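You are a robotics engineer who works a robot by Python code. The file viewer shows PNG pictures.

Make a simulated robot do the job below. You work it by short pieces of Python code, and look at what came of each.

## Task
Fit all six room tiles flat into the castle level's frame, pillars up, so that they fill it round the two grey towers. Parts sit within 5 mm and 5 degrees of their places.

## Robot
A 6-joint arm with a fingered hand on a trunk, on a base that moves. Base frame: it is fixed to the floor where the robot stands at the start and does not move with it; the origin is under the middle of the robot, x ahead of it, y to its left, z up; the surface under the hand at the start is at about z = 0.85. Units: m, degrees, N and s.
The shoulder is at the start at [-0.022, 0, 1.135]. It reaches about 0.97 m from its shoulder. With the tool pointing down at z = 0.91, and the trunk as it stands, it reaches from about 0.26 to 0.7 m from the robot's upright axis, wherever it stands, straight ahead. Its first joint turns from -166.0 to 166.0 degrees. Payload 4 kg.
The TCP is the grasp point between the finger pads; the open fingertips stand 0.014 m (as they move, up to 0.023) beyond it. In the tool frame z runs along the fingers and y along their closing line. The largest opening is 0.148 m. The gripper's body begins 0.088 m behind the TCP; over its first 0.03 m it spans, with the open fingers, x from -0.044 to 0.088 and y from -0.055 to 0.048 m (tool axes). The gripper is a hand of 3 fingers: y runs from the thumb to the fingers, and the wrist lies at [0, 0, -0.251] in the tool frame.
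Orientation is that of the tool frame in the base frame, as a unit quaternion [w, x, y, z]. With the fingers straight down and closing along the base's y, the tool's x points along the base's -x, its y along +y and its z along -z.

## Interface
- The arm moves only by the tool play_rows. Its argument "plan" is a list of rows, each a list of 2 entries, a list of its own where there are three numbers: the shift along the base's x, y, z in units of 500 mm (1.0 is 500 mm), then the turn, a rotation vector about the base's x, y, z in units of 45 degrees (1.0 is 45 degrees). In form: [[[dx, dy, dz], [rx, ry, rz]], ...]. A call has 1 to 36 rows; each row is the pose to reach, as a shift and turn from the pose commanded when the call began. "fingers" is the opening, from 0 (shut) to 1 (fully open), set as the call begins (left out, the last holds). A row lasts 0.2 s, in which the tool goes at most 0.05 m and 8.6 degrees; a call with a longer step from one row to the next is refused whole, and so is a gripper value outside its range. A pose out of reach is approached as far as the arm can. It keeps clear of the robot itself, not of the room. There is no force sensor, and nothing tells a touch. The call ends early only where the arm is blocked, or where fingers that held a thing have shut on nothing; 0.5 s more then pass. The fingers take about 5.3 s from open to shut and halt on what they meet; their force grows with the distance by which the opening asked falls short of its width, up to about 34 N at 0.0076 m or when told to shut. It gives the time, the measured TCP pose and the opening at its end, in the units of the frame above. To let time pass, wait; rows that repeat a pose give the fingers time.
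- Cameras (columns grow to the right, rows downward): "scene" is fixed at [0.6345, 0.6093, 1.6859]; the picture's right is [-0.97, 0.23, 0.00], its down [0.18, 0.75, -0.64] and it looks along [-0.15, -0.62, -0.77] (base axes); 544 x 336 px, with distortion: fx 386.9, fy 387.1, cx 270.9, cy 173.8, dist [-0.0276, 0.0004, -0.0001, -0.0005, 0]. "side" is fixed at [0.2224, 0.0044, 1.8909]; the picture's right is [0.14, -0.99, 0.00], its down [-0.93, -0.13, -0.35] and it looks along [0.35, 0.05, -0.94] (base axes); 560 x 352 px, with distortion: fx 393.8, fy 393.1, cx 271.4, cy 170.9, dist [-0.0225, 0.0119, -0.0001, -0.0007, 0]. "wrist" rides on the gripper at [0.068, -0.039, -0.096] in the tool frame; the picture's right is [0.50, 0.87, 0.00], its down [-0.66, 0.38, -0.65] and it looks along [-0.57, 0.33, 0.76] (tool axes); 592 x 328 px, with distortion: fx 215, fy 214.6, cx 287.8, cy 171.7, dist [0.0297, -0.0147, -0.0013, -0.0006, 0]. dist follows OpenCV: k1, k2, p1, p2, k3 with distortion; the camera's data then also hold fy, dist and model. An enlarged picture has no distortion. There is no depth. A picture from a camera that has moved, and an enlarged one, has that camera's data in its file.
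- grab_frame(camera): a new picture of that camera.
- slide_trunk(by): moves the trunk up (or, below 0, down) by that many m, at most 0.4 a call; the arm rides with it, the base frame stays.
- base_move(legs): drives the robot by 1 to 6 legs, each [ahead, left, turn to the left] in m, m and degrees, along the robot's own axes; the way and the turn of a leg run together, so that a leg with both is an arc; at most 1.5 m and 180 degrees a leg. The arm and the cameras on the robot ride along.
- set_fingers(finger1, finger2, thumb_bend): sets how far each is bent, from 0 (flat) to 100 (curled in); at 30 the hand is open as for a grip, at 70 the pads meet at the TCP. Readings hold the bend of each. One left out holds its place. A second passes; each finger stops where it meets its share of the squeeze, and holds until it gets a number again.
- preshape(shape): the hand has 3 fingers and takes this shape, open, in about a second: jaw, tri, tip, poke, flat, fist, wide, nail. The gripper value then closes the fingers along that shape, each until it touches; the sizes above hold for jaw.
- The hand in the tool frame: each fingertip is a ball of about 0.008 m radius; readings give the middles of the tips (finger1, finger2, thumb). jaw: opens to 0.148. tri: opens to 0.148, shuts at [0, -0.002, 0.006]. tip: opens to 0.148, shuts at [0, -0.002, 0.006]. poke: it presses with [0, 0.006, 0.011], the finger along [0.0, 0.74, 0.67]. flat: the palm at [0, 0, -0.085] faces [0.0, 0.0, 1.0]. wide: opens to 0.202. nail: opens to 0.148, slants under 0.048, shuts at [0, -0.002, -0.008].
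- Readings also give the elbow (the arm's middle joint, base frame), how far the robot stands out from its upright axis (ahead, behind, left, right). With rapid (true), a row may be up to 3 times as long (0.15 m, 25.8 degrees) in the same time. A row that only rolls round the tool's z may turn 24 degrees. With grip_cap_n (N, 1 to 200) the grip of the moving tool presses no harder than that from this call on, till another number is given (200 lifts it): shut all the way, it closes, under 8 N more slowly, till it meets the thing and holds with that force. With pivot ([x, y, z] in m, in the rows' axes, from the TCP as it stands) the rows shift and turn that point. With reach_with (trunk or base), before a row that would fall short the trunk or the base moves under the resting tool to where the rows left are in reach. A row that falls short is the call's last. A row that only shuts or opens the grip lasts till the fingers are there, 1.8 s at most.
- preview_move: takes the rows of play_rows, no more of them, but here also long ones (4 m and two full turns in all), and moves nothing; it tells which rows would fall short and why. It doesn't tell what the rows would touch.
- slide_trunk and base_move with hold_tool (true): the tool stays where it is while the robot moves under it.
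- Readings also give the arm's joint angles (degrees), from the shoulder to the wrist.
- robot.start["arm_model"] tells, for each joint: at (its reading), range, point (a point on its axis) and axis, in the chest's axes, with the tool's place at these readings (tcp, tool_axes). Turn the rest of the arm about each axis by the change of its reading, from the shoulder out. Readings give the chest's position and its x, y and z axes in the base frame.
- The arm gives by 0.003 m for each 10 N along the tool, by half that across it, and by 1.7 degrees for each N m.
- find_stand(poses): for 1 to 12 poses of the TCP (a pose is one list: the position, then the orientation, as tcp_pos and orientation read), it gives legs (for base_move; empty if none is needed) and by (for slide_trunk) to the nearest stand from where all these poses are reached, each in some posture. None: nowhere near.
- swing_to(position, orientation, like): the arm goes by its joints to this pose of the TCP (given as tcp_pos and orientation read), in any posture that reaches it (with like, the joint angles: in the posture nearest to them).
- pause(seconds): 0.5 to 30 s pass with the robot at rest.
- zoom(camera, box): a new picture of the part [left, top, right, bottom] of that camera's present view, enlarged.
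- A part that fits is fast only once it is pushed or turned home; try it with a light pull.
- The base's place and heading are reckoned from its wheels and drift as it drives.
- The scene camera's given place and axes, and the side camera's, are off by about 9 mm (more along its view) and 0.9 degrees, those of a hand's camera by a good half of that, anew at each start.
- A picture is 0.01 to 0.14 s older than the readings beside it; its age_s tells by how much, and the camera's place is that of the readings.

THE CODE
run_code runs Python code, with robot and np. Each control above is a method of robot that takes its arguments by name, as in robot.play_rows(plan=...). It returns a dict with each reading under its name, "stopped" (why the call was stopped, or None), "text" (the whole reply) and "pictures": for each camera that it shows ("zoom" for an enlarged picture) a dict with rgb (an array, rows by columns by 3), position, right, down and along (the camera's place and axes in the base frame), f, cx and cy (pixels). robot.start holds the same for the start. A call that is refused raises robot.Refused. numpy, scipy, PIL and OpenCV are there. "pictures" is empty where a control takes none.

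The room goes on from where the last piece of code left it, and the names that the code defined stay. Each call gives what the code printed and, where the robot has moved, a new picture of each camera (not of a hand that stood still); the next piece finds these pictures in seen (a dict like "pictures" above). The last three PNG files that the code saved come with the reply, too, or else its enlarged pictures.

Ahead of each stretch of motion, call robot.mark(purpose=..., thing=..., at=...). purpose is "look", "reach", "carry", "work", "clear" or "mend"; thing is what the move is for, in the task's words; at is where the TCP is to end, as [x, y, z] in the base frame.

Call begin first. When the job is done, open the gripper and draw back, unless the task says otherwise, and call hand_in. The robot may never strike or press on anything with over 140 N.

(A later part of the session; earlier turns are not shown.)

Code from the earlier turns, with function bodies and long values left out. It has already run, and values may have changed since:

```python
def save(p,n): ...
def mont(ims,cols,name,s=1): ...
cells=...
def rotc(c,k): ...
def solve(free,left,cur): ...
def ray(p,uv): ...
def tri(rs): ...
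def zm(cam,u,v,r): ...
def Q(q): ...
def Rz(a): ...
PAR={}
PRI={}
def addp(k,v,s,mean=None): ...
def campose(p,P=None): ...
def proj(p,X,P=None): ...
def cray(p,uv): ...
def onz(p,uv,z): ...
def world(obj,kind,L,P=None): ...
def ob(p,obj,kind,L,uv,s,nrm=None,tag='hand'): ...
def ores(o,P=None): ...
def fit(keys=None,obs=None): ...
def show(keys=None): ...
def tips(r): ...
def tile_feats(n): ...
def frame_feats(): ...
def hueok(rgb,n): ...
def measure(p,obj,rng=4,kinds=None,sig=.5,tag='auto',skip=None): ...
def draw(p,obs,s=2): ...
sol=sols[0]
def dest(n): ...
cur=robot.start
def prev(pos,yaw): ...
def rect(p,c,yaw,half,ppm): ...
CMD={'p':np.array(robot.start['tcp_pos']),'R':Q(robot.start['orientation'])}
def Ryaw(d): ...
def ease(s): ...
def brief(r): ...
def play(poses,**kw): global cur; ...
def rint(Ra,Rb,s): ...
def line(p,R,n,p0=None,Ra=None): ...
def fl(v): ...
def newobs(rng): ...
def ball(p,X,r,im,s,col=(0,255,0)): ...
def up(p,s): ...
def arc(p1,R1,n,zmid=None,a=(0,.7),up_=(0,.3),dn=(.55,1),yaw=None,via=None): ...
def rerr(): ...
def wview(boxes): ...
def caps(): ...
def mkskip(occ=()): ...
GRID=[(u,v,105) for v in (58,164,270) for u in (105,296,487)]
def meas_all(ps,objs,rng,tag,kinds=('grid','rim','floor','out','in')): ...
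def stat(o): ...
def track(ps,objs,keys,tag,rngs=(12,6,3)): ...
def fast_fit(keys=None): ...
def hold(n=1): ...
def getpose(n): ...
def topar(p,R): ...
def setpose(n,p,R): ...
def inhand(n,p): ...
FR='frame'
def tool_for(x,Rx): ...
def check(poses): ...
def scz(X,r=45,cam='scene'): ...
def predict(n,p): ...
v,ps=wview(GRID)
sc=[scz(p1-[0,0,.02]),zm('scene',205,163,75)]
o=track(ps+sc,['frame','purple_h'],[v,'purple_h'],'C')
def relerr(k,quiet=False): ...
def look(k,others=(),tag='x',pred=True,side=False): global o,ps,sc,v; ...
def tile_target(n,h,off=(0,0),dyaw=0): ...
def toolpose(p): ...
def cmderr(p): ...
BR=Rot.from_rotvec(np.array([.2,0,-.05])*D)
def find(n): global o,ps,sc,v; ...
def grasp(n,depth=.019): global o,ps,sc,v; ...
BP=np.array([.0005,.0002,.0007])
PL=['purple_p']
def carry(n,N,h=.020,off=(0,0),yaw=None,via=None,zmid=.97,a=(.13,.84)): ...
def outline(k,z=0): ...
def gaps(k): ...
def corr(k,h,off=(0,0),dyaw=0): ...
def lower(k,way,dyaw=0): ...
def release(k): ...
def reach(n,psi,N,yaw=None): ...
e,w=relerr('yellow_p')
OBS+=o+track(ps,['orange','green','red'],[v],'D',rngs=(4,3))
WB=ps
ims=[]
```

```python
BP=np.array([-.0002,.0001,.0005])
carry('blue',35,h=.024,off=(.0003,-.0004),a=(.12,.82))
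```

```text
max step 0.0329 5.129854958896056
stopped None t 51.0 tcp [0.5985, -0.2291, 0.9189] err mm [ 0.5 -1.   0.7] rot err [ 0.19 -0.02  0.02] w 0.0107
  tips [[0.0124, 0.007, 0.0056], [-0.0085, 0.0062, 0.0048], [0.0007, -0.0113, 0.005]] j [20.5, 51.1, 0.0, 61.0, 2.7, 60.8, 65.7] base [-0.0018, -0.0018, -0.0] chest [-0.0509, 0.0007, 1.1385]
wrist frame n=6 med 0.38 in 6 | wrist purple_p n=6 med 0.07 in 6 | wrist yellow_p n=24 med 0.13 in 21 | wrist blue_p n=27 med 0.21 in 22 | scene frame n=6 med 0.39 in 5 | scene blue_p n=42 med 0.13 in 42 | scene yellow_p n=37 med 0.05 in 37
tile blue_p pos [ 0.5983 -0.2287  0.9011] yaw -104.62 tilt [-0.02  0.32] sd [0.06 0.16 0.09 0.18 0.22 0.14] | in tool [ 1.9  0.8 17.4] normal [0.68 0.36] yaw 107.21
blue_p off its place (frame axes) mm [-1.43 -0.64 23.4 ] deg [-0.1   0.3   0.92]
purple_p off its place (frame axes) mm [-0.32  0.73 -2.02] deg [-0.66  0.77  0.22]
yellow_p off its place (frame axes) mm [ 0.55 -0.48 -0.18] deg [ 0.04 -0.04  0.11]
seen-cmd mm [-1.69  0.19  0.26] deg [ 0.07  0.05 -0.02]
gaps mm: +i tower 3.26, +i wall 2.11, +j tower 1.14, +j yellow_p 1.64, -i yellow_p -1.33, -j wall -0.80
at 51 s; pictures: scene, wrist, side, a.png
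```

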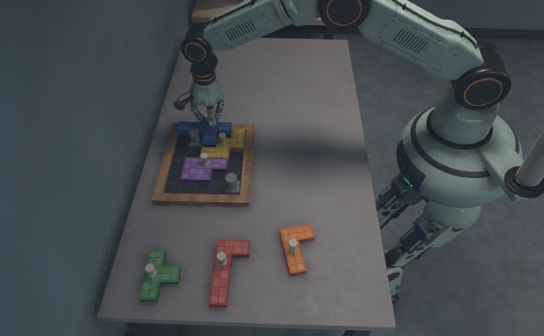

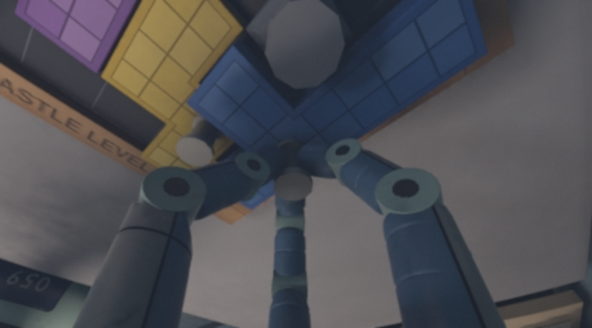

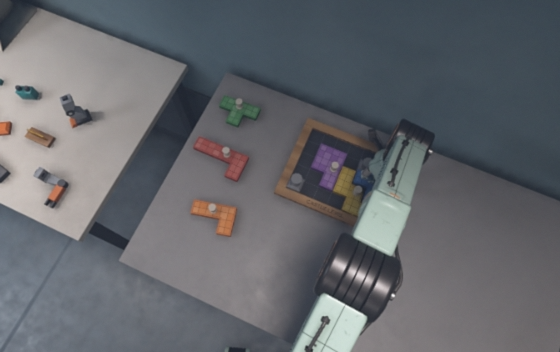

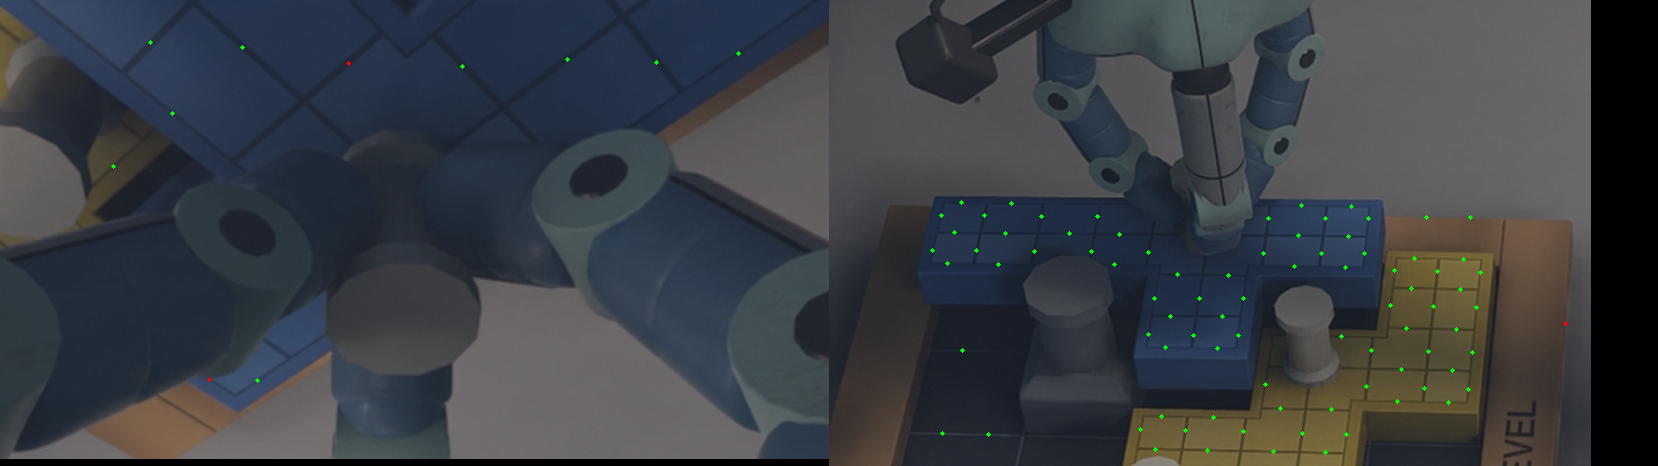

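```python
def look(k,others=(),tag='x',pred=True):
    global v,ps,sc,o
    v,ps=wview(GRID)
    if pred: predict(k,ps[0])
    for n in others:
        PRI[n]=(topar(*tile_target(n.split('_')[0],0)),np.array([.004,.004,.06,.0002,.003,.003]))
    sc=[scz(getpose(k)[0]),zm('scene',205,163,62)]
    o=track(ps+sc,[FR,k,*others],[v,k,*others],tag,rngs=(10,5,3));inhand(k,ps[0])
    for n in (k,*others): relerr(n)
    mont([draw(p,o,1.4) for p in (ps[4],sc[0])],2,'a.png')
PAR['purple_p']=topar(*tile_target('purple',0,(.0006,-.0003),-.35))
look('blue_p',PL);gaps('blue_p')
lower('blue_p',[(22,0,-.6),(20,.8,-.6),(18,.8,-.6),(16,.8,-.6),(14,.6,-.4),(12,.1,0),(10.5,0,.1)])
```

```text
wrist frame n=6 med 0.23 in 5 | wrist purple_p n=6 med 0.15 in 4 | wrist yellow_p n=23 med 0.19 in 20 | wrist blue_p n=29 med 0.30 in 23 | scene frame n=48 med 0.26 in 43 | scene blue_p n=67 med 0.16 in 67 | scene yellow_p n=78 med 0.21 in 78 | scene purple_p n=45 med 0.09 in 45
tile blue_p pos [ 0.5984 -0.2288  0.901 ] yaw -104.57 tilt [0.2  0.15] sd [0.06 0.15 0.08 0.16 0.2  0.11] | in tool [ 2.   0.9 17.3] normal [0.48 0.57] yaw 107.13
blue_p off its place (frame axes) mm [-1.35 -0.68 23.32] deg [0.15 0.2  0.96]
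purple_p off its place (frame axes) mm [ 0.74 -0.38 -0.02] deg [-0.02 -0.01 -0.29]
yellow_p off its place (frame axes) mm [ 0.62 -0.55 -0.09] deg [ 0.02 -0.05  0.08]
gaps mm: +i tower 3.17, +i wall 1.99, +j tower 1.07, +j yellow_p 1.50, -i yellow_p -1.35, -j wall -0.81
stopped None t 52.9 tcp [0.6005, -0.2291, 0.9064] err mm [ 1.  -1.5  1.1] rot err [ 0.29 -0.22 -0.04] w 0.0107
  tips [[0.0124, 0.007, 0.0056], [-0.0085, 0.0062, 0.0048], [0.0007, -0.0113, 0.005]] j [20.4, 52.2, 0.0, 61.2, 2.8, 59.2, 66.8] base [-0.0018, -0.0018, -0.0] chest [-0.0509, 0.0007, 1.1385]
wrist frame n=7 med 0.40 in 7 | wrist purple_p n=10 med 0.10 in 7 | wrist yellow_p n=22 med 0.16 in 18 | wrist blue_p n=28 med 0.31 in 23 | scene frame n=53 med 0.25 in 47 | scene blue_p n=62 med 0.15 in 62 | scene yellow_p n=78 med 0.16 in 78 | scene purple_p n=45 med 0.10 in 45
tile blue_p pos [ 0.6008 -0.2286  0.8886] yaw -105.36 tilt [ 0.   -0.16] sd [0.07 0.14 0.08 0.15 0.19 0.11] | in tool [ 2.   0.9 17.3] normal [0.59 0.58] yaw 106.90
blue_p off its place (frame axes) mm [ 0.97  0.14 10.9 ] deg [ 0.04 -0.16  0.18]
purple_p off its place (frame axes) mm [ 0.75 -0.36 -0.04] deg [-0.02  0.02 -0.37]
yellow_p off its place (frame axes) mm [ 0.61 -0.45  0.  ] deg [ 0.02 -0.06  0.08]
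seen-cmd mm [-0.87 -0.03  0.57] deg [ 0.05 -0.19 -0.11]
gaps mm: +i tower 0.48, +i wall -0.17, +j tower 1.09, +j yellow_p 1.06, -i yellow_p 1.88, -j wall 0.78
at 53 s; pictures: scene, wrist, side, a.png
```

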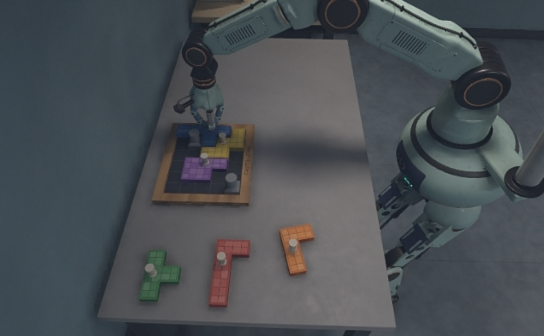

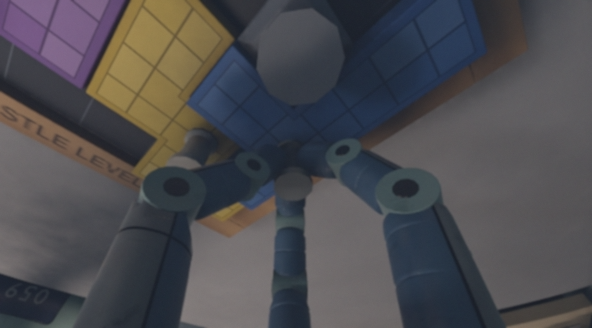

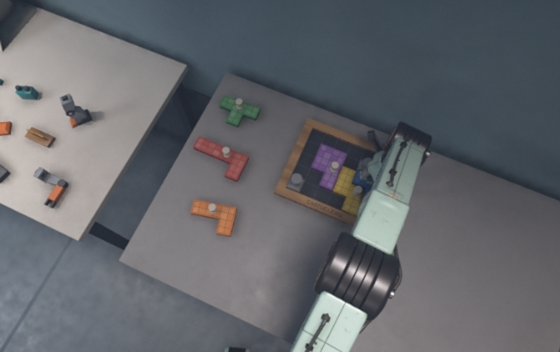

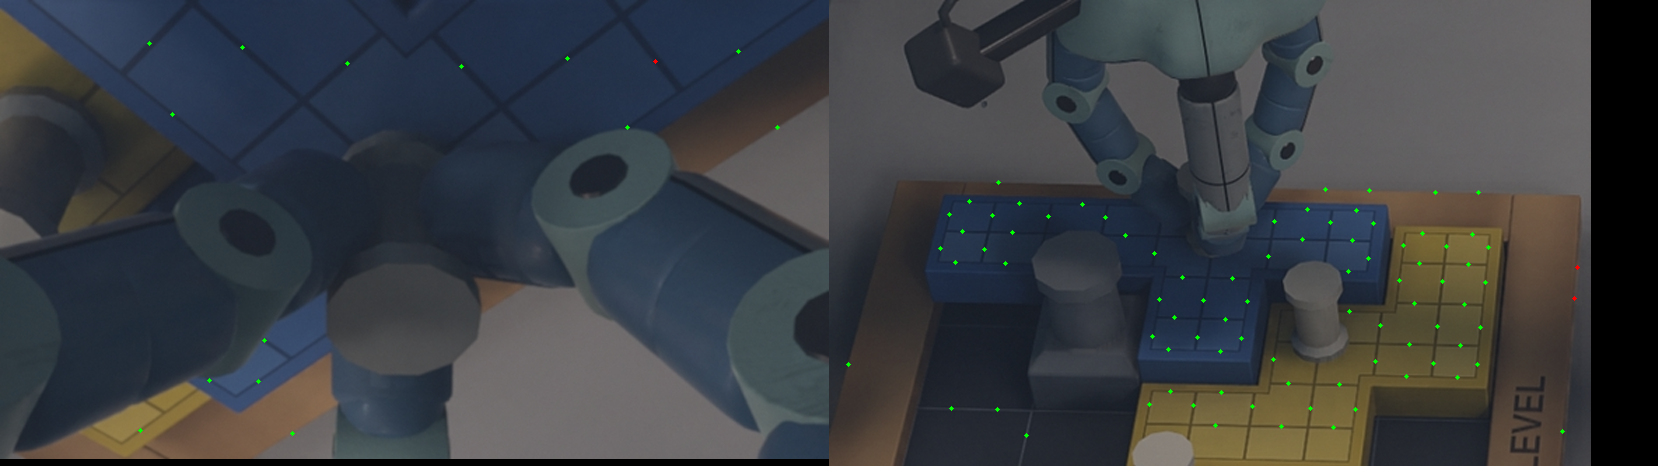

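```python
lower('blue_p',[(10.5,0,.2),(9.8,-.4,.2),(8.5,-.4,.2),(7,-.4,.2),(5.5,-.3,.1)])
```

```text
stopped None t 54.3 tcp [0.5987, -0.2265, 0.9002] err mm [0.4 0.8 0.3] rot err [0.28 0.07 0.02] w 0.0107
  tips [[0.0124, 0.007, 0.0056], [-0.0085, 0.0062, 0.0048], [0.0007, -0.0113, 0.005]] j [20.3, 52.7, 0.0, 61.0, 2.7, 59.2, 66.9] base [-0.0018, -0.0018, -0.0] chest [-0.0509, 0.0007, 1.1385]
wrist frame n=10 med 0.22 in 9 | wrist purple_p n=7 med 0.14 in 5 | wrist yellow_p n=21 med 0.15 in 19 | wrist blue_p n=24 med 0.31 in 22 | scene frame n=50 med 0.18 in 46 | scene blue_p n=67 med 0.19 in 67 | scene yellow_p n=84 med 0.19 in 84 | scene purple_p n=45 med 0.10 in 45
tile blue_p pos [ 0.5992 -0.2276  0.8826] yaw -105.44 tilt [-0.01  0.32] sd [0.06 0.14 0.08 0.16 0.2  0.13] | in tool [ 2.   0.8 17.3] normal [0.64 0.39] yaw 106.98
blue_p off its place (frame axes) mm [-0.83  0.66  4.91] deg [-0.1  0.3  0.1]
purple_p off its place (frame axes) mm [ 0.76 -0.46 -0.1 ] deg [-0.05  0.   -0.33]
yellow_p off its place (frame axes) mm [-0.06 -0.22 -0.12] deg [ 0.01 -0.05  0.02]
seen-cmd mm [-1.18  0.52 -0.09] deg [0.23 0.09 0.07]
gaps mm: +i tower 2.37, +i wall 1.78, +j tower 0.68, +j yellow_p 0.76, -i yellow_p 0.69, -j wall 1.35
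at 54 s; pictures: scene, wrist, side, a.png
```

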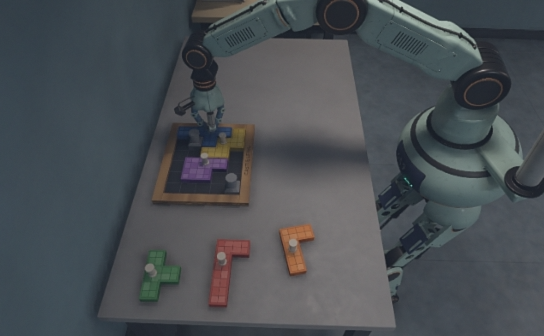

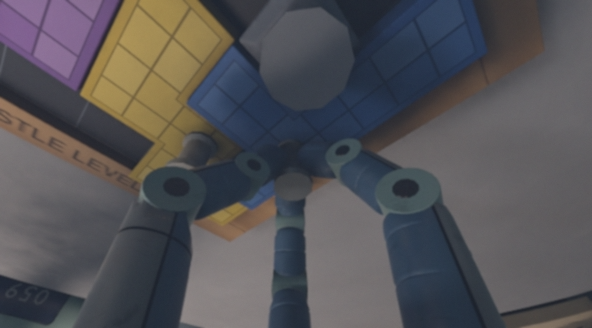

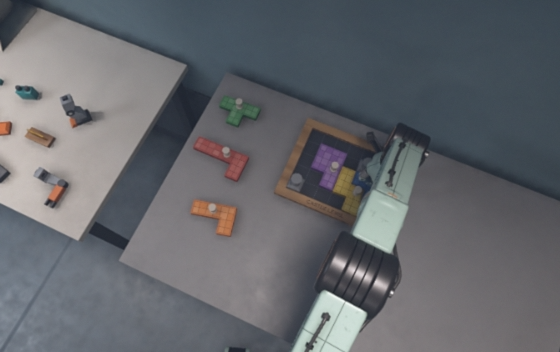

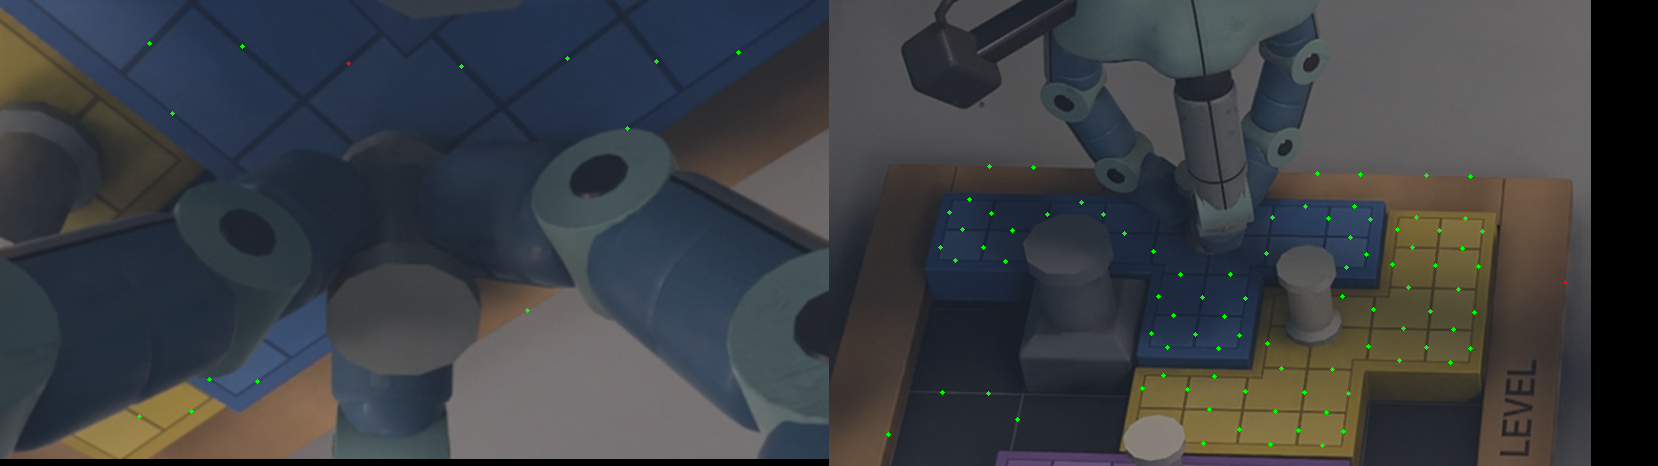

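```python
lower('blue_p',[(3.2,-.4,.2),(1.6,-.1,-.1),(.4,-.1,-.1),(-.5,-.1,-.1)])
e,w=relerr('blue_p')
if e[2]<1 and e[1]<.9 and abs(w).max()<.8:
    release('blue_p')
    reach('orange',-167.8,22)
```

```text
stopped None t 55.4 tcp [0.5992, -0.2279, 0.8954] err mm [0.5 0.3 0.9] rot err [0.27 0.04 0.23] w 0.0107
  tips [[0.0124, 0.007, 0.0056], [-0.0085, 0.0062, 0.0048], [0.0007, -0.0113, 0.005]] j [20.4, 52.8, 0.0, 61.8, 2.8, 57.9, 66.7] base [-0.0018, -0.0018, -0.0] chest [-0.0509, 0.0007, 1.1385]
wrist purple_p n=6 med 0.11 in 4 | wrist yellow_p n=23 med 0.36 in 20 | wrist blue_p n=24 med 0.24 in 21 | wrist frame n=9 med 0.37 in 8 | scene frame n=52 med 0.25 in 48 | scene blue_p n=66 med 0.15 in 66 | scene purple_p n=47 med 0.10 in 47 | scene yellow_p n=84 med 0.12 in 84
tile blue_p pos [ 0.5992 -0.2287  0.8779] yaw -105.36 tilt [ 0.05 -0.15] sd [0.06 0.15 0.08 0.15 0.19 0.11] | in tool [ 2.1  0.9 17.3] normal [0.6  0.62] yaw 106.89
blue_p off its place (frame axes) mm [-0.59 -0.37  0.18] deg [ 0.09 -0.13  0.18]
purple_p off its place (frame axes) mm [ 0.74 -0.44 -0.06] deg [-0.05  0.01 -0.33]
yellow_p off its place (frame axes) mm [-0.06 -0.22  0.05] deg [ 0.02 -0.05  0.01]
seen-cmd mm [-1.83  0.57  0.62] deg [ 0.05 -0.03  0.16]
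gaps mm: +i tower 2.04, +i wall 1.40, +j tower 1.58, +j yellow_p 1.71, -i yellow_p 0.96, -j wall 0.29
blue_p off its place (frame axes) mm [-0.59 -0.37  0.18] deg [ 0.09 -0.13  0.18]
stopped None t 56.4 tcp [0.599, -0.2279, 0.8957] err mm [0.3 0.3 1.2] rot err [0.27 0.04 0.23] w 0.0347
  tips [[0.0209, 0.0128, 0.0062], [-0.0211, 0.0122, 0.0059], [0.0, -0.0238, 0.0055]] j [20.4, 52.8, 0.0, 61.9, 2.8, 57.9, 66.7] base [-0.0018, -0.0018, -0.0] chest [-0.051, 0.0007, 1.1385]
wrist purple_p n=6 med 0.16 in 4 | wrist yellow_p n=27 med 0.14 in 24 | wrist blue_p n=24 med 0.29 in 21 | wrist frame n=10 med 0.67 in 9 | scene frame n=51 med 0.25 in 47 | scene blue_p n=65 med 0.13 in 65 | scene purple_p n=47 med 0.10 in 47 | scene yellow_p n=84 med 0.13 in 84
tile blue_p pos [ 0.5991 -0.2286  0.8776] yaw -105.40 tilt [-0.01  0.05] sd [0.06 0.14 0.08 0.15 0.2  0.1 ] | in tool [ 2.   0.8 17.9] normal [0.82 0.55] yaw 106.96
blue_p off its place (frame axes) mm [-0.75 -0.3  -0.14] deg [-0.03  0.05  0.14]
purple_p off its place (frame axes) mm [ 0.74 -0.47 -0.08] deg [-0.05  0.01 -0.31]
yellow_p off its place (frame axes) mm [-0.04 -0.25  0.  ] deg [ 0.04 -0.04  0.01]
gaps mm: +i tower 2.23, +i wall 1.62, +j tower 1.59, +j yellow_p 1.66, -i yellow_p 0.77, -j wall 0.36
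max step 0.0403 0.9886576807107715
stopped None t 61.1 tcp [0.4718, 0.1954, 0.9281] err mm [-0.2  1.3  1.1] rot err [-0.07 -0.1  -0.33] w 0.0311
  tips [[0.0209, 0.0128, 0.0062], [-0.0211, 0.0122, 0.0059], [-0.0007, -0.0239, 0.0058]] j [-21.8, 32.3, 0.0, 97.6, -3.5, 43.5, 102.2] base [-0.0018, -0.0018, -0.0] chest [-0.051, 0.0007, 1.1385]
wrist orange_s n=23 med 0.05 in 23 | wrist frame n=16 med 0.11 in 15 | scene orange_s n=21 med 0.04 in 21
moved [-0.027  -0.0845 -0.0027]
seen-cmd mm [-0.67  1.44  0.76] deg [-0.15 -0.02 -0.13]
pillar from tool mm [  0.4  -1.4 -58.9]
at 61 s; pictures: scene, wrist, side, a.png
```

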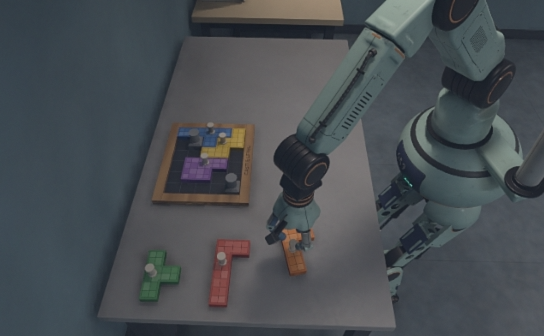

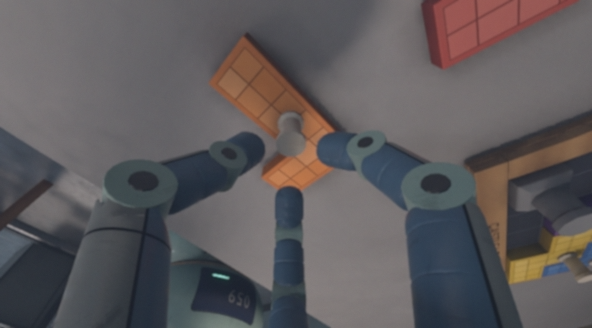

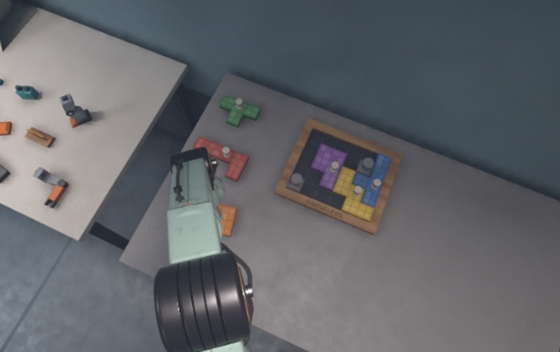

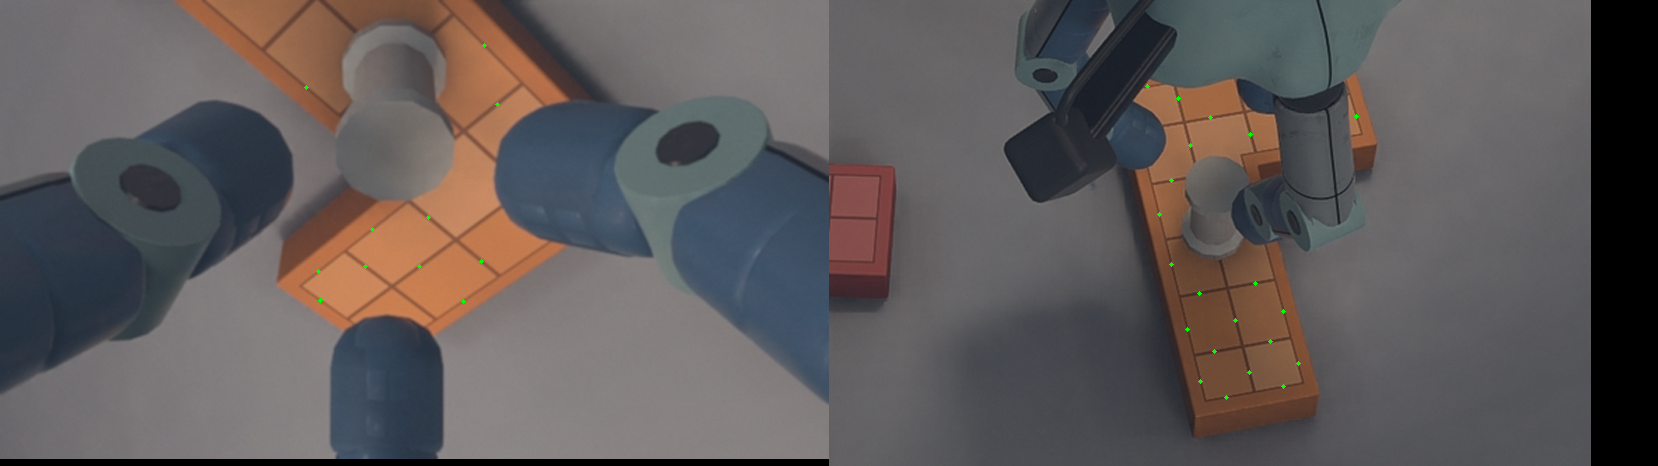

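```python
TW=zm('wrist',225,280,80);TW['view']=v;TS=zm('scene',440,170,85)
mont([TW['rgb'],TS['rgb']],2,'b.png',1.6)
def grasp(n,depth=.0195):
    global v,ps,sc,o
    t,R=toolpose(ps[0]);x=getpose(n+'_s')[0]
    tg=x-R.apply([.0008,-.0001,0])+[0,0,depth]-.5*(t-CMD['p'])-.5*BP
    robot.mark(purpose='reach',thing=n+' room tile',at=fl(tg))
    play(line(tg,CMD['R'],6))
    if cur['stopped']: return
    play(hold(1),fingers=0.0)
    v,ps=wview(GRID);k=n+'_g';setpose(k,*getpose(n+'_s'));sc=[scz(x,50)]
    o=track(ps+sc,[k,FR],[v,k],'x');inhand(k,ps[0]);cmderr(ps[0])
    mont([draw(p,o,1.4) for p in (ps[4],*sc)],2,'a.png')
for x in o:
    if x['obj']=='orange_s': x['obj']='orange'
OBS+=o+track(ps,['red'],[v],'D',rngs=(4,3));fast_fit();show(['wrist','zt','frame','orange']);PAR['orange_s']=PAR['orange'].copy();cmderr(ps[0])
grasp('orange')
```

```text
wrist red n=8 med 0.13 in 8
wrist [-0.0006 -0.0045  0.0066  0.0035 -0.0017 -0.0055] +- [0.0004 0.0003 0.0005 0.0011 0.0012 0.0012]
zt [0.8688] +- [0.0002]
frame [ 0.498  -0.2213 -0.2714] +- [0.0005 0.0004 0.0015]
orange [ 0.4718  0.1938 -0.049 ] +- [0.0004 0.0004 0.0016]
seen-cmd mm [-0.75  0.79  0.65] deg [-0.17 -0.06 -0.13]
stopped None t 62.7 tcp [0.4721, 0.1937, 0.8884] err mm [0.6 0.6 0.7] rot err [-0.07 -0.1  -0.33] w 0.0311
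  tips [[0.0209, 0.0128, 0.0062], [-0.0211, 0.0122, 0.0059], [-0.0007, -0.0239, 0.0058]] j [-21.4, 36.2, 0.0, 98.3, -3.7, 38.9, 102.2] base [-0.0018, -0.0018, -0.0] chest [-0.0509, 0.0007, 1.1385]
stopped None t 64.2 tcp [0.4721, 0.1937, 0.8884] err mm [0.6 0.6 0.7] rot err [-0.07 -0.1  -0.33] w 0.0097
  tips [[0.0118, 0.0074, 0.005], [-0.0112, 0.0061, 0.0046], [-0.0002, -0.009, 0.0047]] j [-21.5, 36.2, 0.0, 98.3, -3.7, 38.9, 102.2] base [-0.0018, -0.0018, -0.0] chest [-0.051, 0.0007, 1.1385]
wrist orange_g n=15 med 0.10 in 15 | wrist frame n=25 med 0.08 in 25 | scene orange_g n=12 med 0.03 in 12
tile orange_g pos [0.4726 0.1915 0.8703] yaw -2.45 tilt [1.72 0.08] sd [0.14 0.31 0.13 0.5  0.24 0.52] | in tool [ 1.3  2.1 17.8] normal [-0.14  1.67] yaw 14.45
seen-cmd mm [-0.62  0.16  0.44] deg [-0.14 -0.13 -0.15]
at 64 s; pictures: scene, wrist, side, b.png, a.png
```

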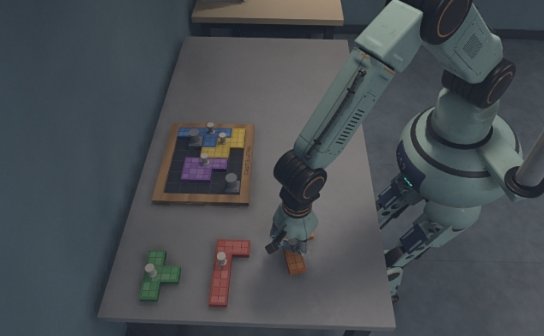

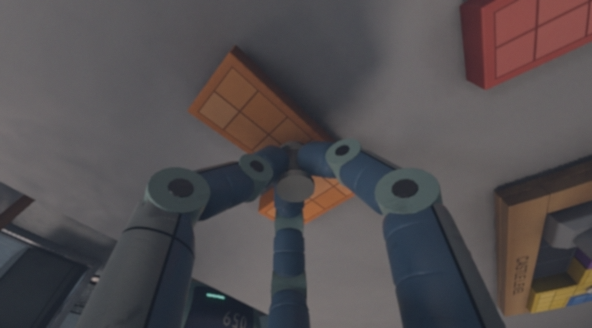

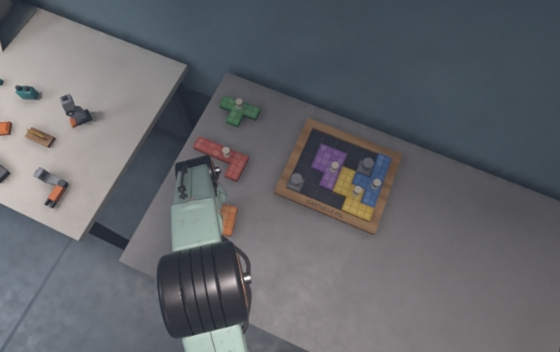

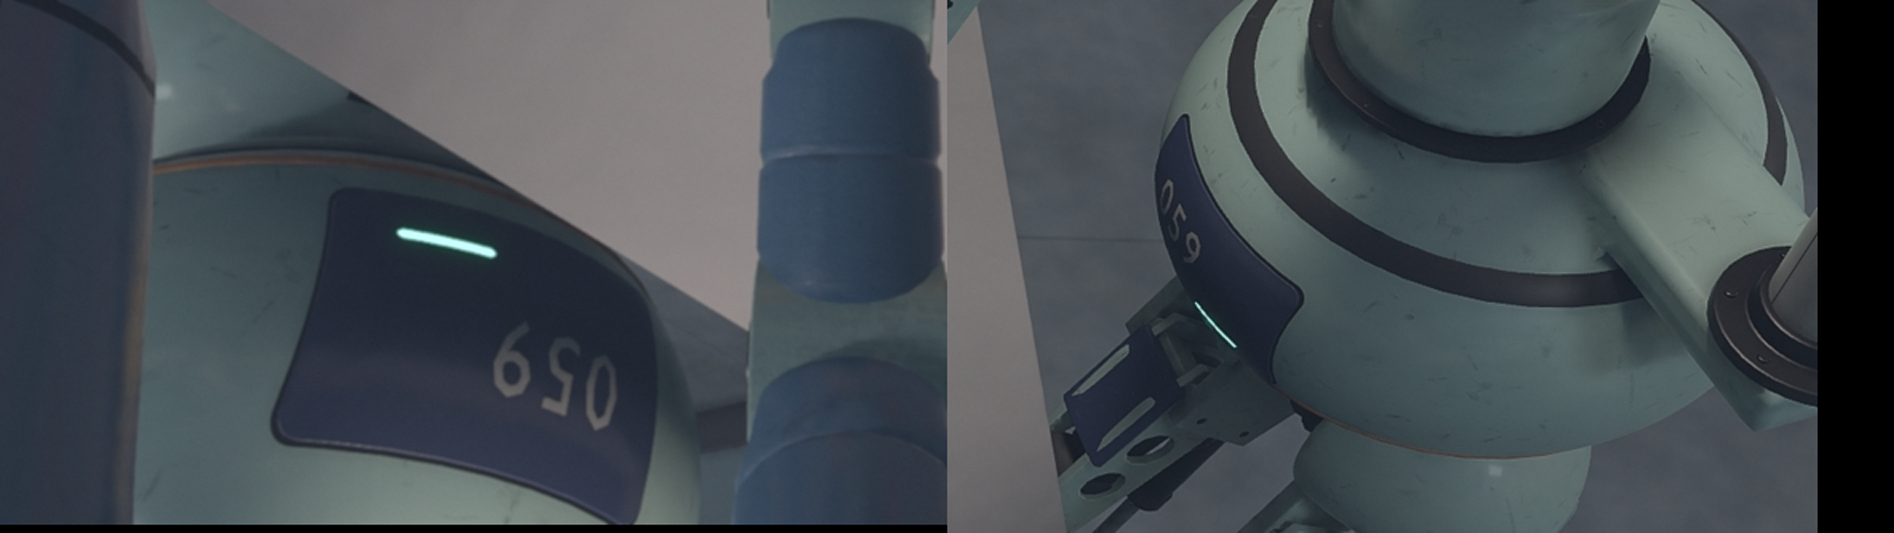

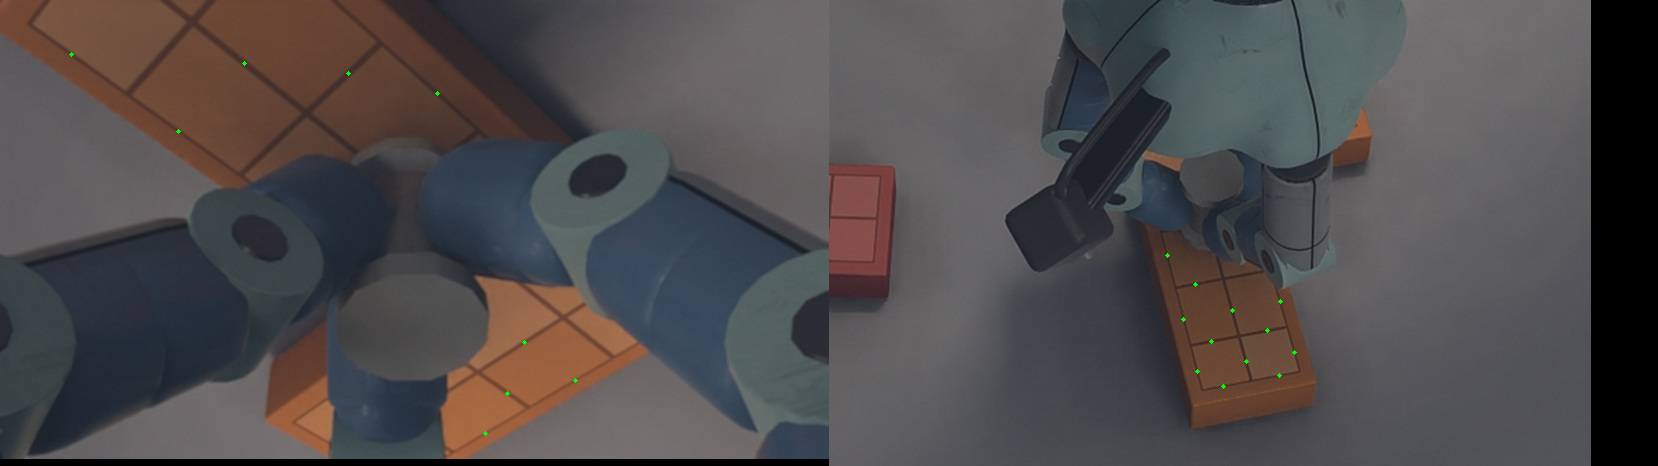

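```python
for nm,a,b in [('0',(601,394),(1168,194)),('5',(557,382),(1178,222)),('9',(512,358),(1192,248)),('ledR',(493,253),(1197,304)),('ledL',(401,233),(1235,346)),('topL',(275,438),(1304,298))]:
    print(nm,tri([cray(TW,np.array(a)/1.6),cray(TS,np.array(b)/1.6-[592,0])]))
carry('orange',42,h=.024,off=(0,-.0003),yaw=167,a=(.10,.86))
```

```text
0 (array([ 0.0773, -0.0394,  0.8409]), [np.float64(0.00015889035429659352), np.float64(0.00015889035429664556)])
5 (array([ 0.0832, -0.0163,  0.8437]), [np.float64(0.00044562401762863926), np.float64(0.00044562401762869884)])
9 (array([0.0821, 0.002 , 0.8403]), [np.float64(0.00020723721077934714), np.float64(0.00020723721077940517)])
ledR (array([0.0759, 0.0157, 0.8055]), [np.float64(0.0008587029264523302), np.float64(0.0008587029264522489)])
ledL (array([0.0695, 0.05  , 0.8066]), [np.float64(0.0006880929119995717), np.float64(0.0006880929119994861)])
topL (array([0.0615, 0.0711, 0.8743]), [np.float64(0.0016896195913526958), np.float64(0.0016896195913526943)])
max step 0.0163 7.828133573707098
Traceback (most recent call last):
  File "code31", line 4, in <module>
    carry('orange',42,h=.024,off=(0,-.0003),yaw=167,a=(.10,.86))
    ~~~~~^^^^^^^^^^^^^^^^^^^^^^^^^^^^^^^^^^^^^^^^^^^^^^^^^^^^^^^
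  File "code21", line 8, in carry
    play(poses)
    ~~~~^^^^^^^
  File "code9", line 12, in play
    cur=robot.play_rows(plan=plan,**kw)
Refused: the rows must be a list of 1 to 36 entries
at 64 s; pictures: none, as the robot has not moved
```

```python
def trap(s,b=.18):
    s=float(np.clip(s,0,1));k=1/(1-b)
    return k*s*s/(2*b) if s<b else 1-k*(1-s)**2/(2*b) if s>1-b else k*(s-b/2)
def arc(p1,R1,n,zmid=None,a=(0,.7),up_=(0,.3),dn=(.55,1),yaw=None,via=None):
    p0,Ra=CMD['p'].copy(),CMD['R'];p1=np.array(p1);zmid=p0[2] if zmid is None else zmid;out=[]
    for k in range(1,n+1):
        s=k/n;h=(ease if yaw is None else trap)((s-a[0])/(a[1]-a[0]));p=p0+(p1-p0)*h
        if via is not None: p[:2]+=np.array(via)*4*h*(1-h)
        p[2]=p0[2]+(zmid-p0[2])*ease((s-up_[0])/(up_[1]-up_[0]))+(p1[2]-zmid)*ease((s-dn[0])/(dn[1]-dn[0]))
        out.append((p,rint(Ra,R1,h)))
    return out
carry('orange',36,h=.024,off=(0,-.0003),yaw=167,a=(.125,.82))
```

```text
max step 0.0163 8.125311928251442
stopped None t 71.7 tcp [0.5563, -0.094, 0.9188] err mm [ 0.1  0.7 -0.1] rot err [-0.27 -0.07 -0.11] w 0.0098
  tips [[0.0118, 0.0074, 0.005], [-0.01, 0.0059, 0.0058], [-0.0002, -0.009, 0.0047]] j [10.2, 39.6, 0.0, 84.0, 3.8, 49.7, -101.2] base [-0.0018, -0.0018, -0.0] chest [-0.0509, 0.0007, 1.1385]
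wrist yellow_p n=25 med 0.09 in 22 | wrist blue_p n=37 med 0.24 in 33 | wrist frame n=21 med 0.26 in 19 | wrist orange_p n=12 med 0.12 in 12 | wrist purple_p n=8 med 0.10 in 8 | scene frame n=44 med 0.41 in 36 | scene orange_p n=42 med 0.10 in 42 | scene purple_p n=19 med 0.09 in 19 | scene yellow_p n=21 med 0.11 in 21 | scene blue_p n=40 med 0.10 in 40
tile orange_p pos [ 0.5544 -0.0919  0.9007] yaw 165.29 tilt [-0.46 -0.08] sd [0.07 0.13 0.1  0.18 0.18 0.26] | in tool [ 1.4  2.  17.9] normal [-0.07  2.3 ] yaw 13.37
orange_p off its place (frame axes) mm [-0.39 -0.38 23.07] deg [-0.42 -0.2   0.84]
purple_p off its place (frame axes) mm [ 0.58 -0.32  0.02] deg [-0.01 -0.   -0.36]
yellow_p off its place (frame axes) mm [ 0.02 -0.3  -0.03] deg [-0.03  0.04  0.01]
blue_p off its place (frame axes) mm [-0.71 -0.23  0.03] deg [0.   0.09 0.19]
seen-cmd mm [-0.61  0.21 -0.33] deg [-0.03 -0.03 -0.19]
gaps mm: +i purple_p 2.21, +i yellow_p 1.14, +j tower 1.68, -i wall -0.38, -j purple_p 1.35, -j yellow_p 1.22
at 72 s; pictures: scene, wrist, side, a.png
```

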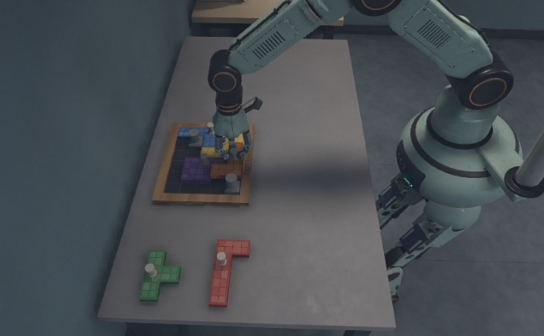

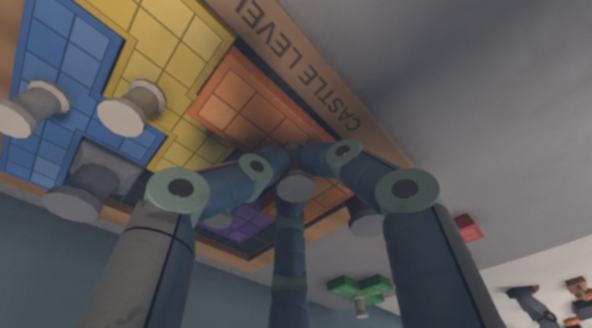

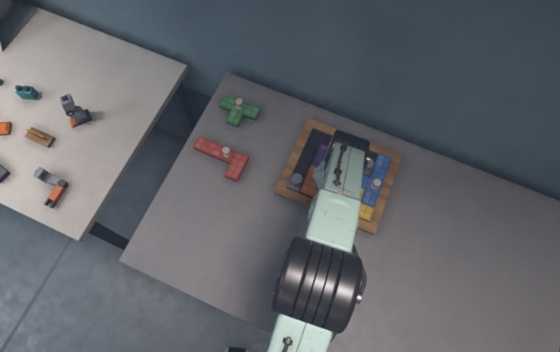

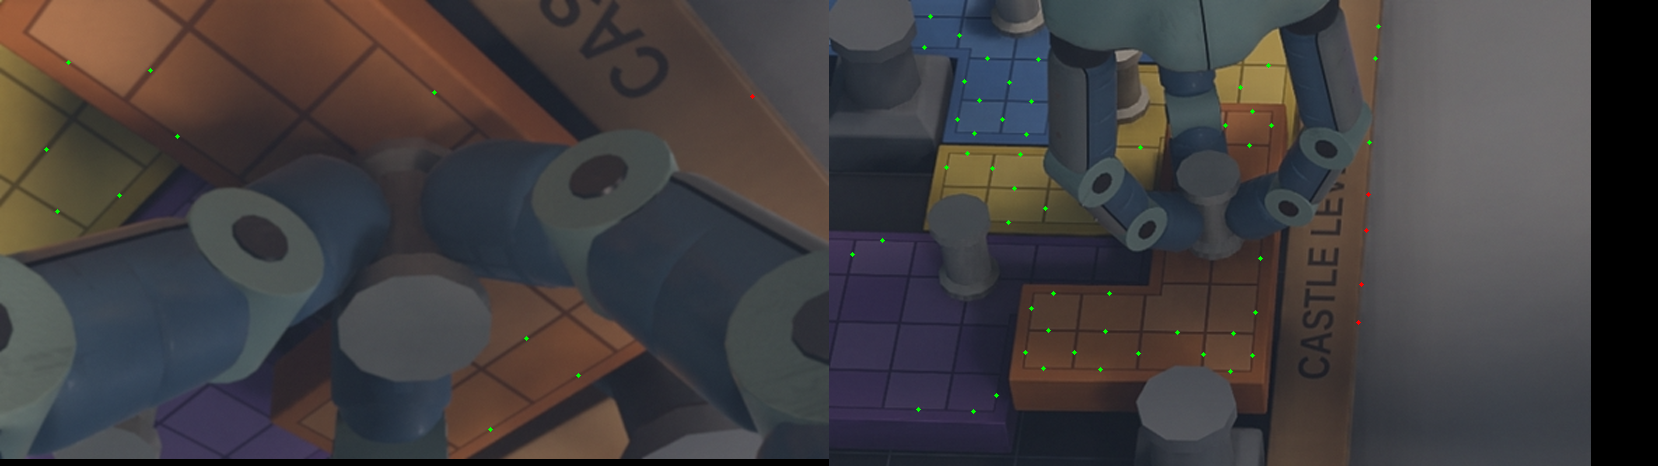

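```python
lower('orange_p',[(21.5,-.3,-.2),(19,-.3,-.1),(16.5,-.3,-.1),(14,0,-.1),(11.5,.7,-.1),(9.5,.9,-.1),(7.5,.9,-.1),(6,.8,-.1)])
```

```text
stopped None t 73.7 tcp [0.5581, -0.095, 0.9025] err mm [ 0.7 -0.   0.7] rot err [-0.27 -0.14  0.04] w 0.0098
  tips [[0.0118, 0.0074, 0.005], [-0.0101, 0.0064, 0.005], [-0.0002, -0.009, 0.0047]] j [10.4, 41.3, 0.0, 83.7, 4.5, 48.2, -101.5] base [-0.0018, -0.0018, -0.0] chest [-0.0509, 0.0007, 1.1385]
wrist yellow_p n=17 med 0.12 in 15 | wrist blue_p n=26 med 0.21 in 20 | wrist frame n=21 med 0.29 in 20 | wrist orange_p n=13 med 0.14 in 13 | wrist purple_p n=10 med 0.08 in 10 | scene frame n=44 med 0.39 in 37 | scene orange_p n=33 med 0.12 in 33 | scene purple_p n=21 med 0.08 in 21 | scene yellow_p n=20 med 0.08 in 20 | scene blue_p n=40 med 0.11 in 40
tile orange_p pos [ 0.5563 -0.0927  0.8847] yaw 164.24 tilt [-0.1   0.02] sd [0.08 0.14 0.11 0.2  0.2  0.25] | in tool [ 1.5  2.  17.8] normal [-0.28  2.38] yaw 13.86
orange_p off its place (frame axes) mm [ 1.68 -0.55  7.05] deg [-0.1  -0.01 -0.21]
purple_p off its place (frame axes) mm [ 0.62 -0.31  0.02] deg [ 0.    0.02 -0.42]
yellow_p off its place (frame axes) mm [ 0.4 -0.4 -0. ] deg [-0.01  0.02 -0.23]
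blue_p off its place (frame axes) mm [-0.62 -0.12  0.03] deg [0.03 0.07 0.  ]
seen-cmd mm [ 0.21 -0.44  0.58] deg [-0.05 -0.23  0.09]
gaps mm: +i purple_p 0.55, +i yellow_p 0.66, +j tower 1.97, -i wall 2.29, -j purple_p 0.81, -j yellow_p 1.33
at 74 s; pictures: scene, wrist, side, a.png
```

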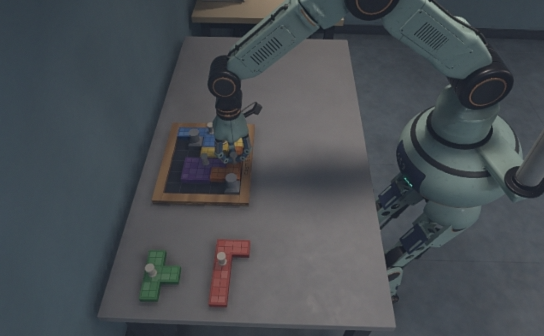

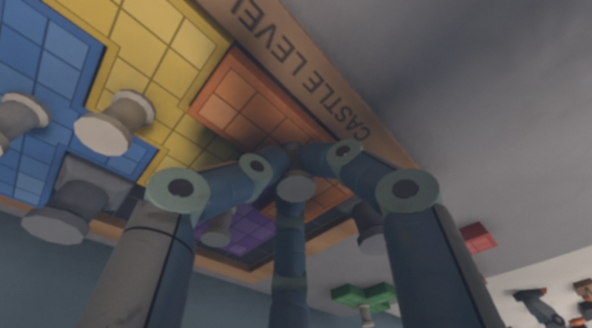

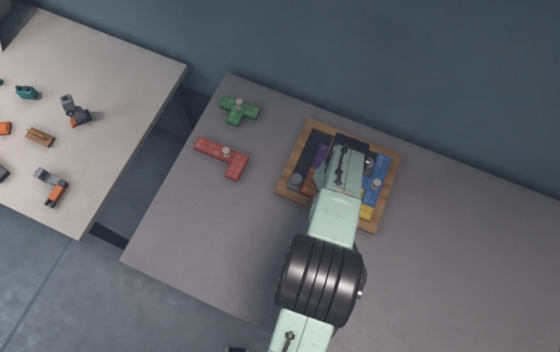

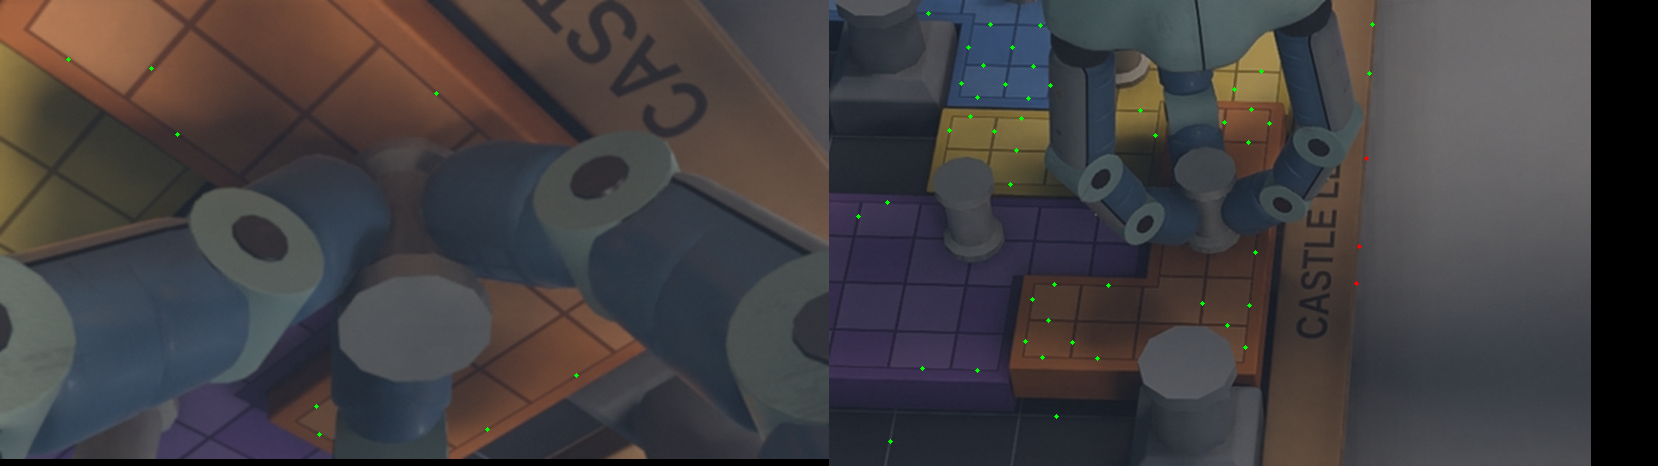

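```python
def outline(k,z=0):
    n=k.split('_')[0];S=set(cells[n]);out=[];hw=.0195
    for (i,j) in S:
        for d in [(1,0),(-1,0),(0,1),(0,-1)]:
            if (i+d[0],j+d[1]) in S: continue
            for s in (-1,1): out.append(((i,j),d,[i*.04+d[0]*hw+s*abs(d[1])*hw,j*.04+d[1]*hw+s*abs(d[0])*hw,z]))
    x,R=getpose(k);F=Rz(PAR[FR][2]).T;kk=sol[n][1];res={}
    for c,d,L in out:
        c=tuple(np.add(rotc(c,kk),sol[n][0]));d=rotc(d,kk);X=F@(x+R.apply(L)-[*PAR[FR][:2],0])
        res.setdefault((c,d),[]).append(X[:2])
    return {a:np.array(sorted(b,key=lambda X:X[0]*abs(a[1][1])+X[1]*abs(a[1][0]))) for a,b in res.items()}
lower('orange_p',[(5,1,-.3),(3,.3,-.2),(1.2,.3,-.2),(0,.3,-.2)])
e,w=relerr('orange_p')
if e[2]<1 and abs(e[:2]).max()<1 and abs(w).max()<.8: release('orange_p')
L1=zm('scene',415,250,110);L2=zm('side',200,290,100);L3=zm('scene',380,300,50)
mont([L1['rgb'],L2['rgb'],WB[0]['rgb'],L3['rgb']],2,'b.png',1.6)
```

```text
stopped None t 74.7 tcp [0.5556, -0.0941, 0.8961] err mm [-0.6  0.2  1.3] rot err [-0.37 -0.13 -0.06] w 0.0098
  tips [[0.0118, 0.0074, 0.005], [-0.0101, 0.0064, 0.005], [-0.0002, -0.009, 0.0047]] j [10.3, 41.8, 0.0, 84.0, 4.6, 47.4, -101.5] base [-0.0018, -0.0018, -0.0] chest [-0.051, 0.0007, 1.1385]
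wrist yellow_p n=20 med 0.12 in 16 | wrist blue_p n=24 med 0.23 in 19 | wrist frame n=20 med 0.44 in 15 | wrist orange_p n=12 med 0.17 in 12 | wrist purple_p n=10 med 0.12 in 10 | scene frame n=47 med 0.35 in 40 | scene orange_p n=27 med 0.08 in 27 | scene purple_p n=23 med 0.10 in 23 | scene yellow_p n=27 med 0.08 in 27 | scene blue_p n=37 med 0.12 in 37
tile orange_p pos [ 0.5553 -0.0913  0.8777] yaw 164.54 tilt [0.06 0.04] sd [0.1  0.14 0.13 0.2  0.21 0.27] | in tool [ 1.4  2.  17.9] normal [-0.31  2.23] yaw 13.57
orange_p off its place (frame axes) mm [0.3  0.51 0.1 ] deg [0.04 0.05 0.09]
purple_p off its place (frame axes) mm [ 0.61 -0.28  0.06] deg [ 0.01  0.   -0.35]
yellow_p off its place (frame axes) mm [ 0.31 -0.31  0.02] deg [-0.04  0.01 -0.3 ]
blue_p off its place (frame axes) mm [-0.63 -0.12  0.  ] deg [0.07 0.01 0.01]
seen-cmd mm [0.3  0.24 0.74] deg [-0.15 -0.21 -0.11]
gaps mm: +i purple_p 1.24, +i yellow_p 1.07, +j tower 0.61, -i wall 0.72, -j purple_p 1.46, -j yellow_p 1.57
orange_p off its place (frame axes) mm [0.3  0.51 0.1 ] deg [0.04 0.05 0.09]
stopped None t 75.9 tcp [0.5555, -0.0942, 0.8962] err mm [-0.7  0.1  1.4] rot err [-0.37 -0.13 -0.06] w 0.0334
  tips [[0.0232, 0.013, 0.0056], [-0.0207, 0.0132, 0.0051], [-0.0002, -0.0249, 0.006]] j [10.3, 41.8, 0.0, 84.1, 4.6, 47.3, -101.5] base [-0.0018, -0.0018, -0.0] chest [-0.0509, 0.0007, 1.1385]
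wrist yellow_p n=14 med 0.14 in 10 | wrist blue_p n=21 med 0.12 in 15 | wrist frame n=17 med 0.32 in 17 | wrist orange_p n=18 med 0.10 in 18 | wrist purple_p n=14 med 0.12 in 14 | scene frame n=40 med 0.34 in 36 | scene orange_p n=34 med 0.10 in 34 | scene purple_p n=23 med 0.06 in 23 | scene yellow_p n=23 med 0.11 in 23 | scene blue_p n=37 med 0.11 in 37
tile orange_p pos [ 0.5553 -0.0915  0.8776] yaw 164.53 tilt [-0.01  0.03] sd [0.08 0.12 0.1  0.15 0.16 0.19] | in tool [ 1.4  2.1 18. ] normal [-0.3   2.34] yaw 13.56
orange_p off its place (frame axes) mm [0.35 0.32 0.01] deg [-0.02  0.02  0.08]
purple_p off its place (frame axes) mm [ 0.7  -0.42 -0.02] deg [-0.01  0.03 -0.37]
yellow_p off its place (frame axes) mm [ 0.34 -0.3  -0.02] deg [-0.01  0.01 -0.33]
blue_p off its place (frame axes) mm [-0.66 -0.24 -0.03] deg [ 0.04  0.06 -0.02]
gaps mm: +i purple_p 1.29, +i yellow_p 1.08, +j tower 0.82, -i wall 0.78, -j purple_p 1.38, -j yellow_p 1.32
at 76 s; pictures: scene, wrist, side, a.png, b.png
```

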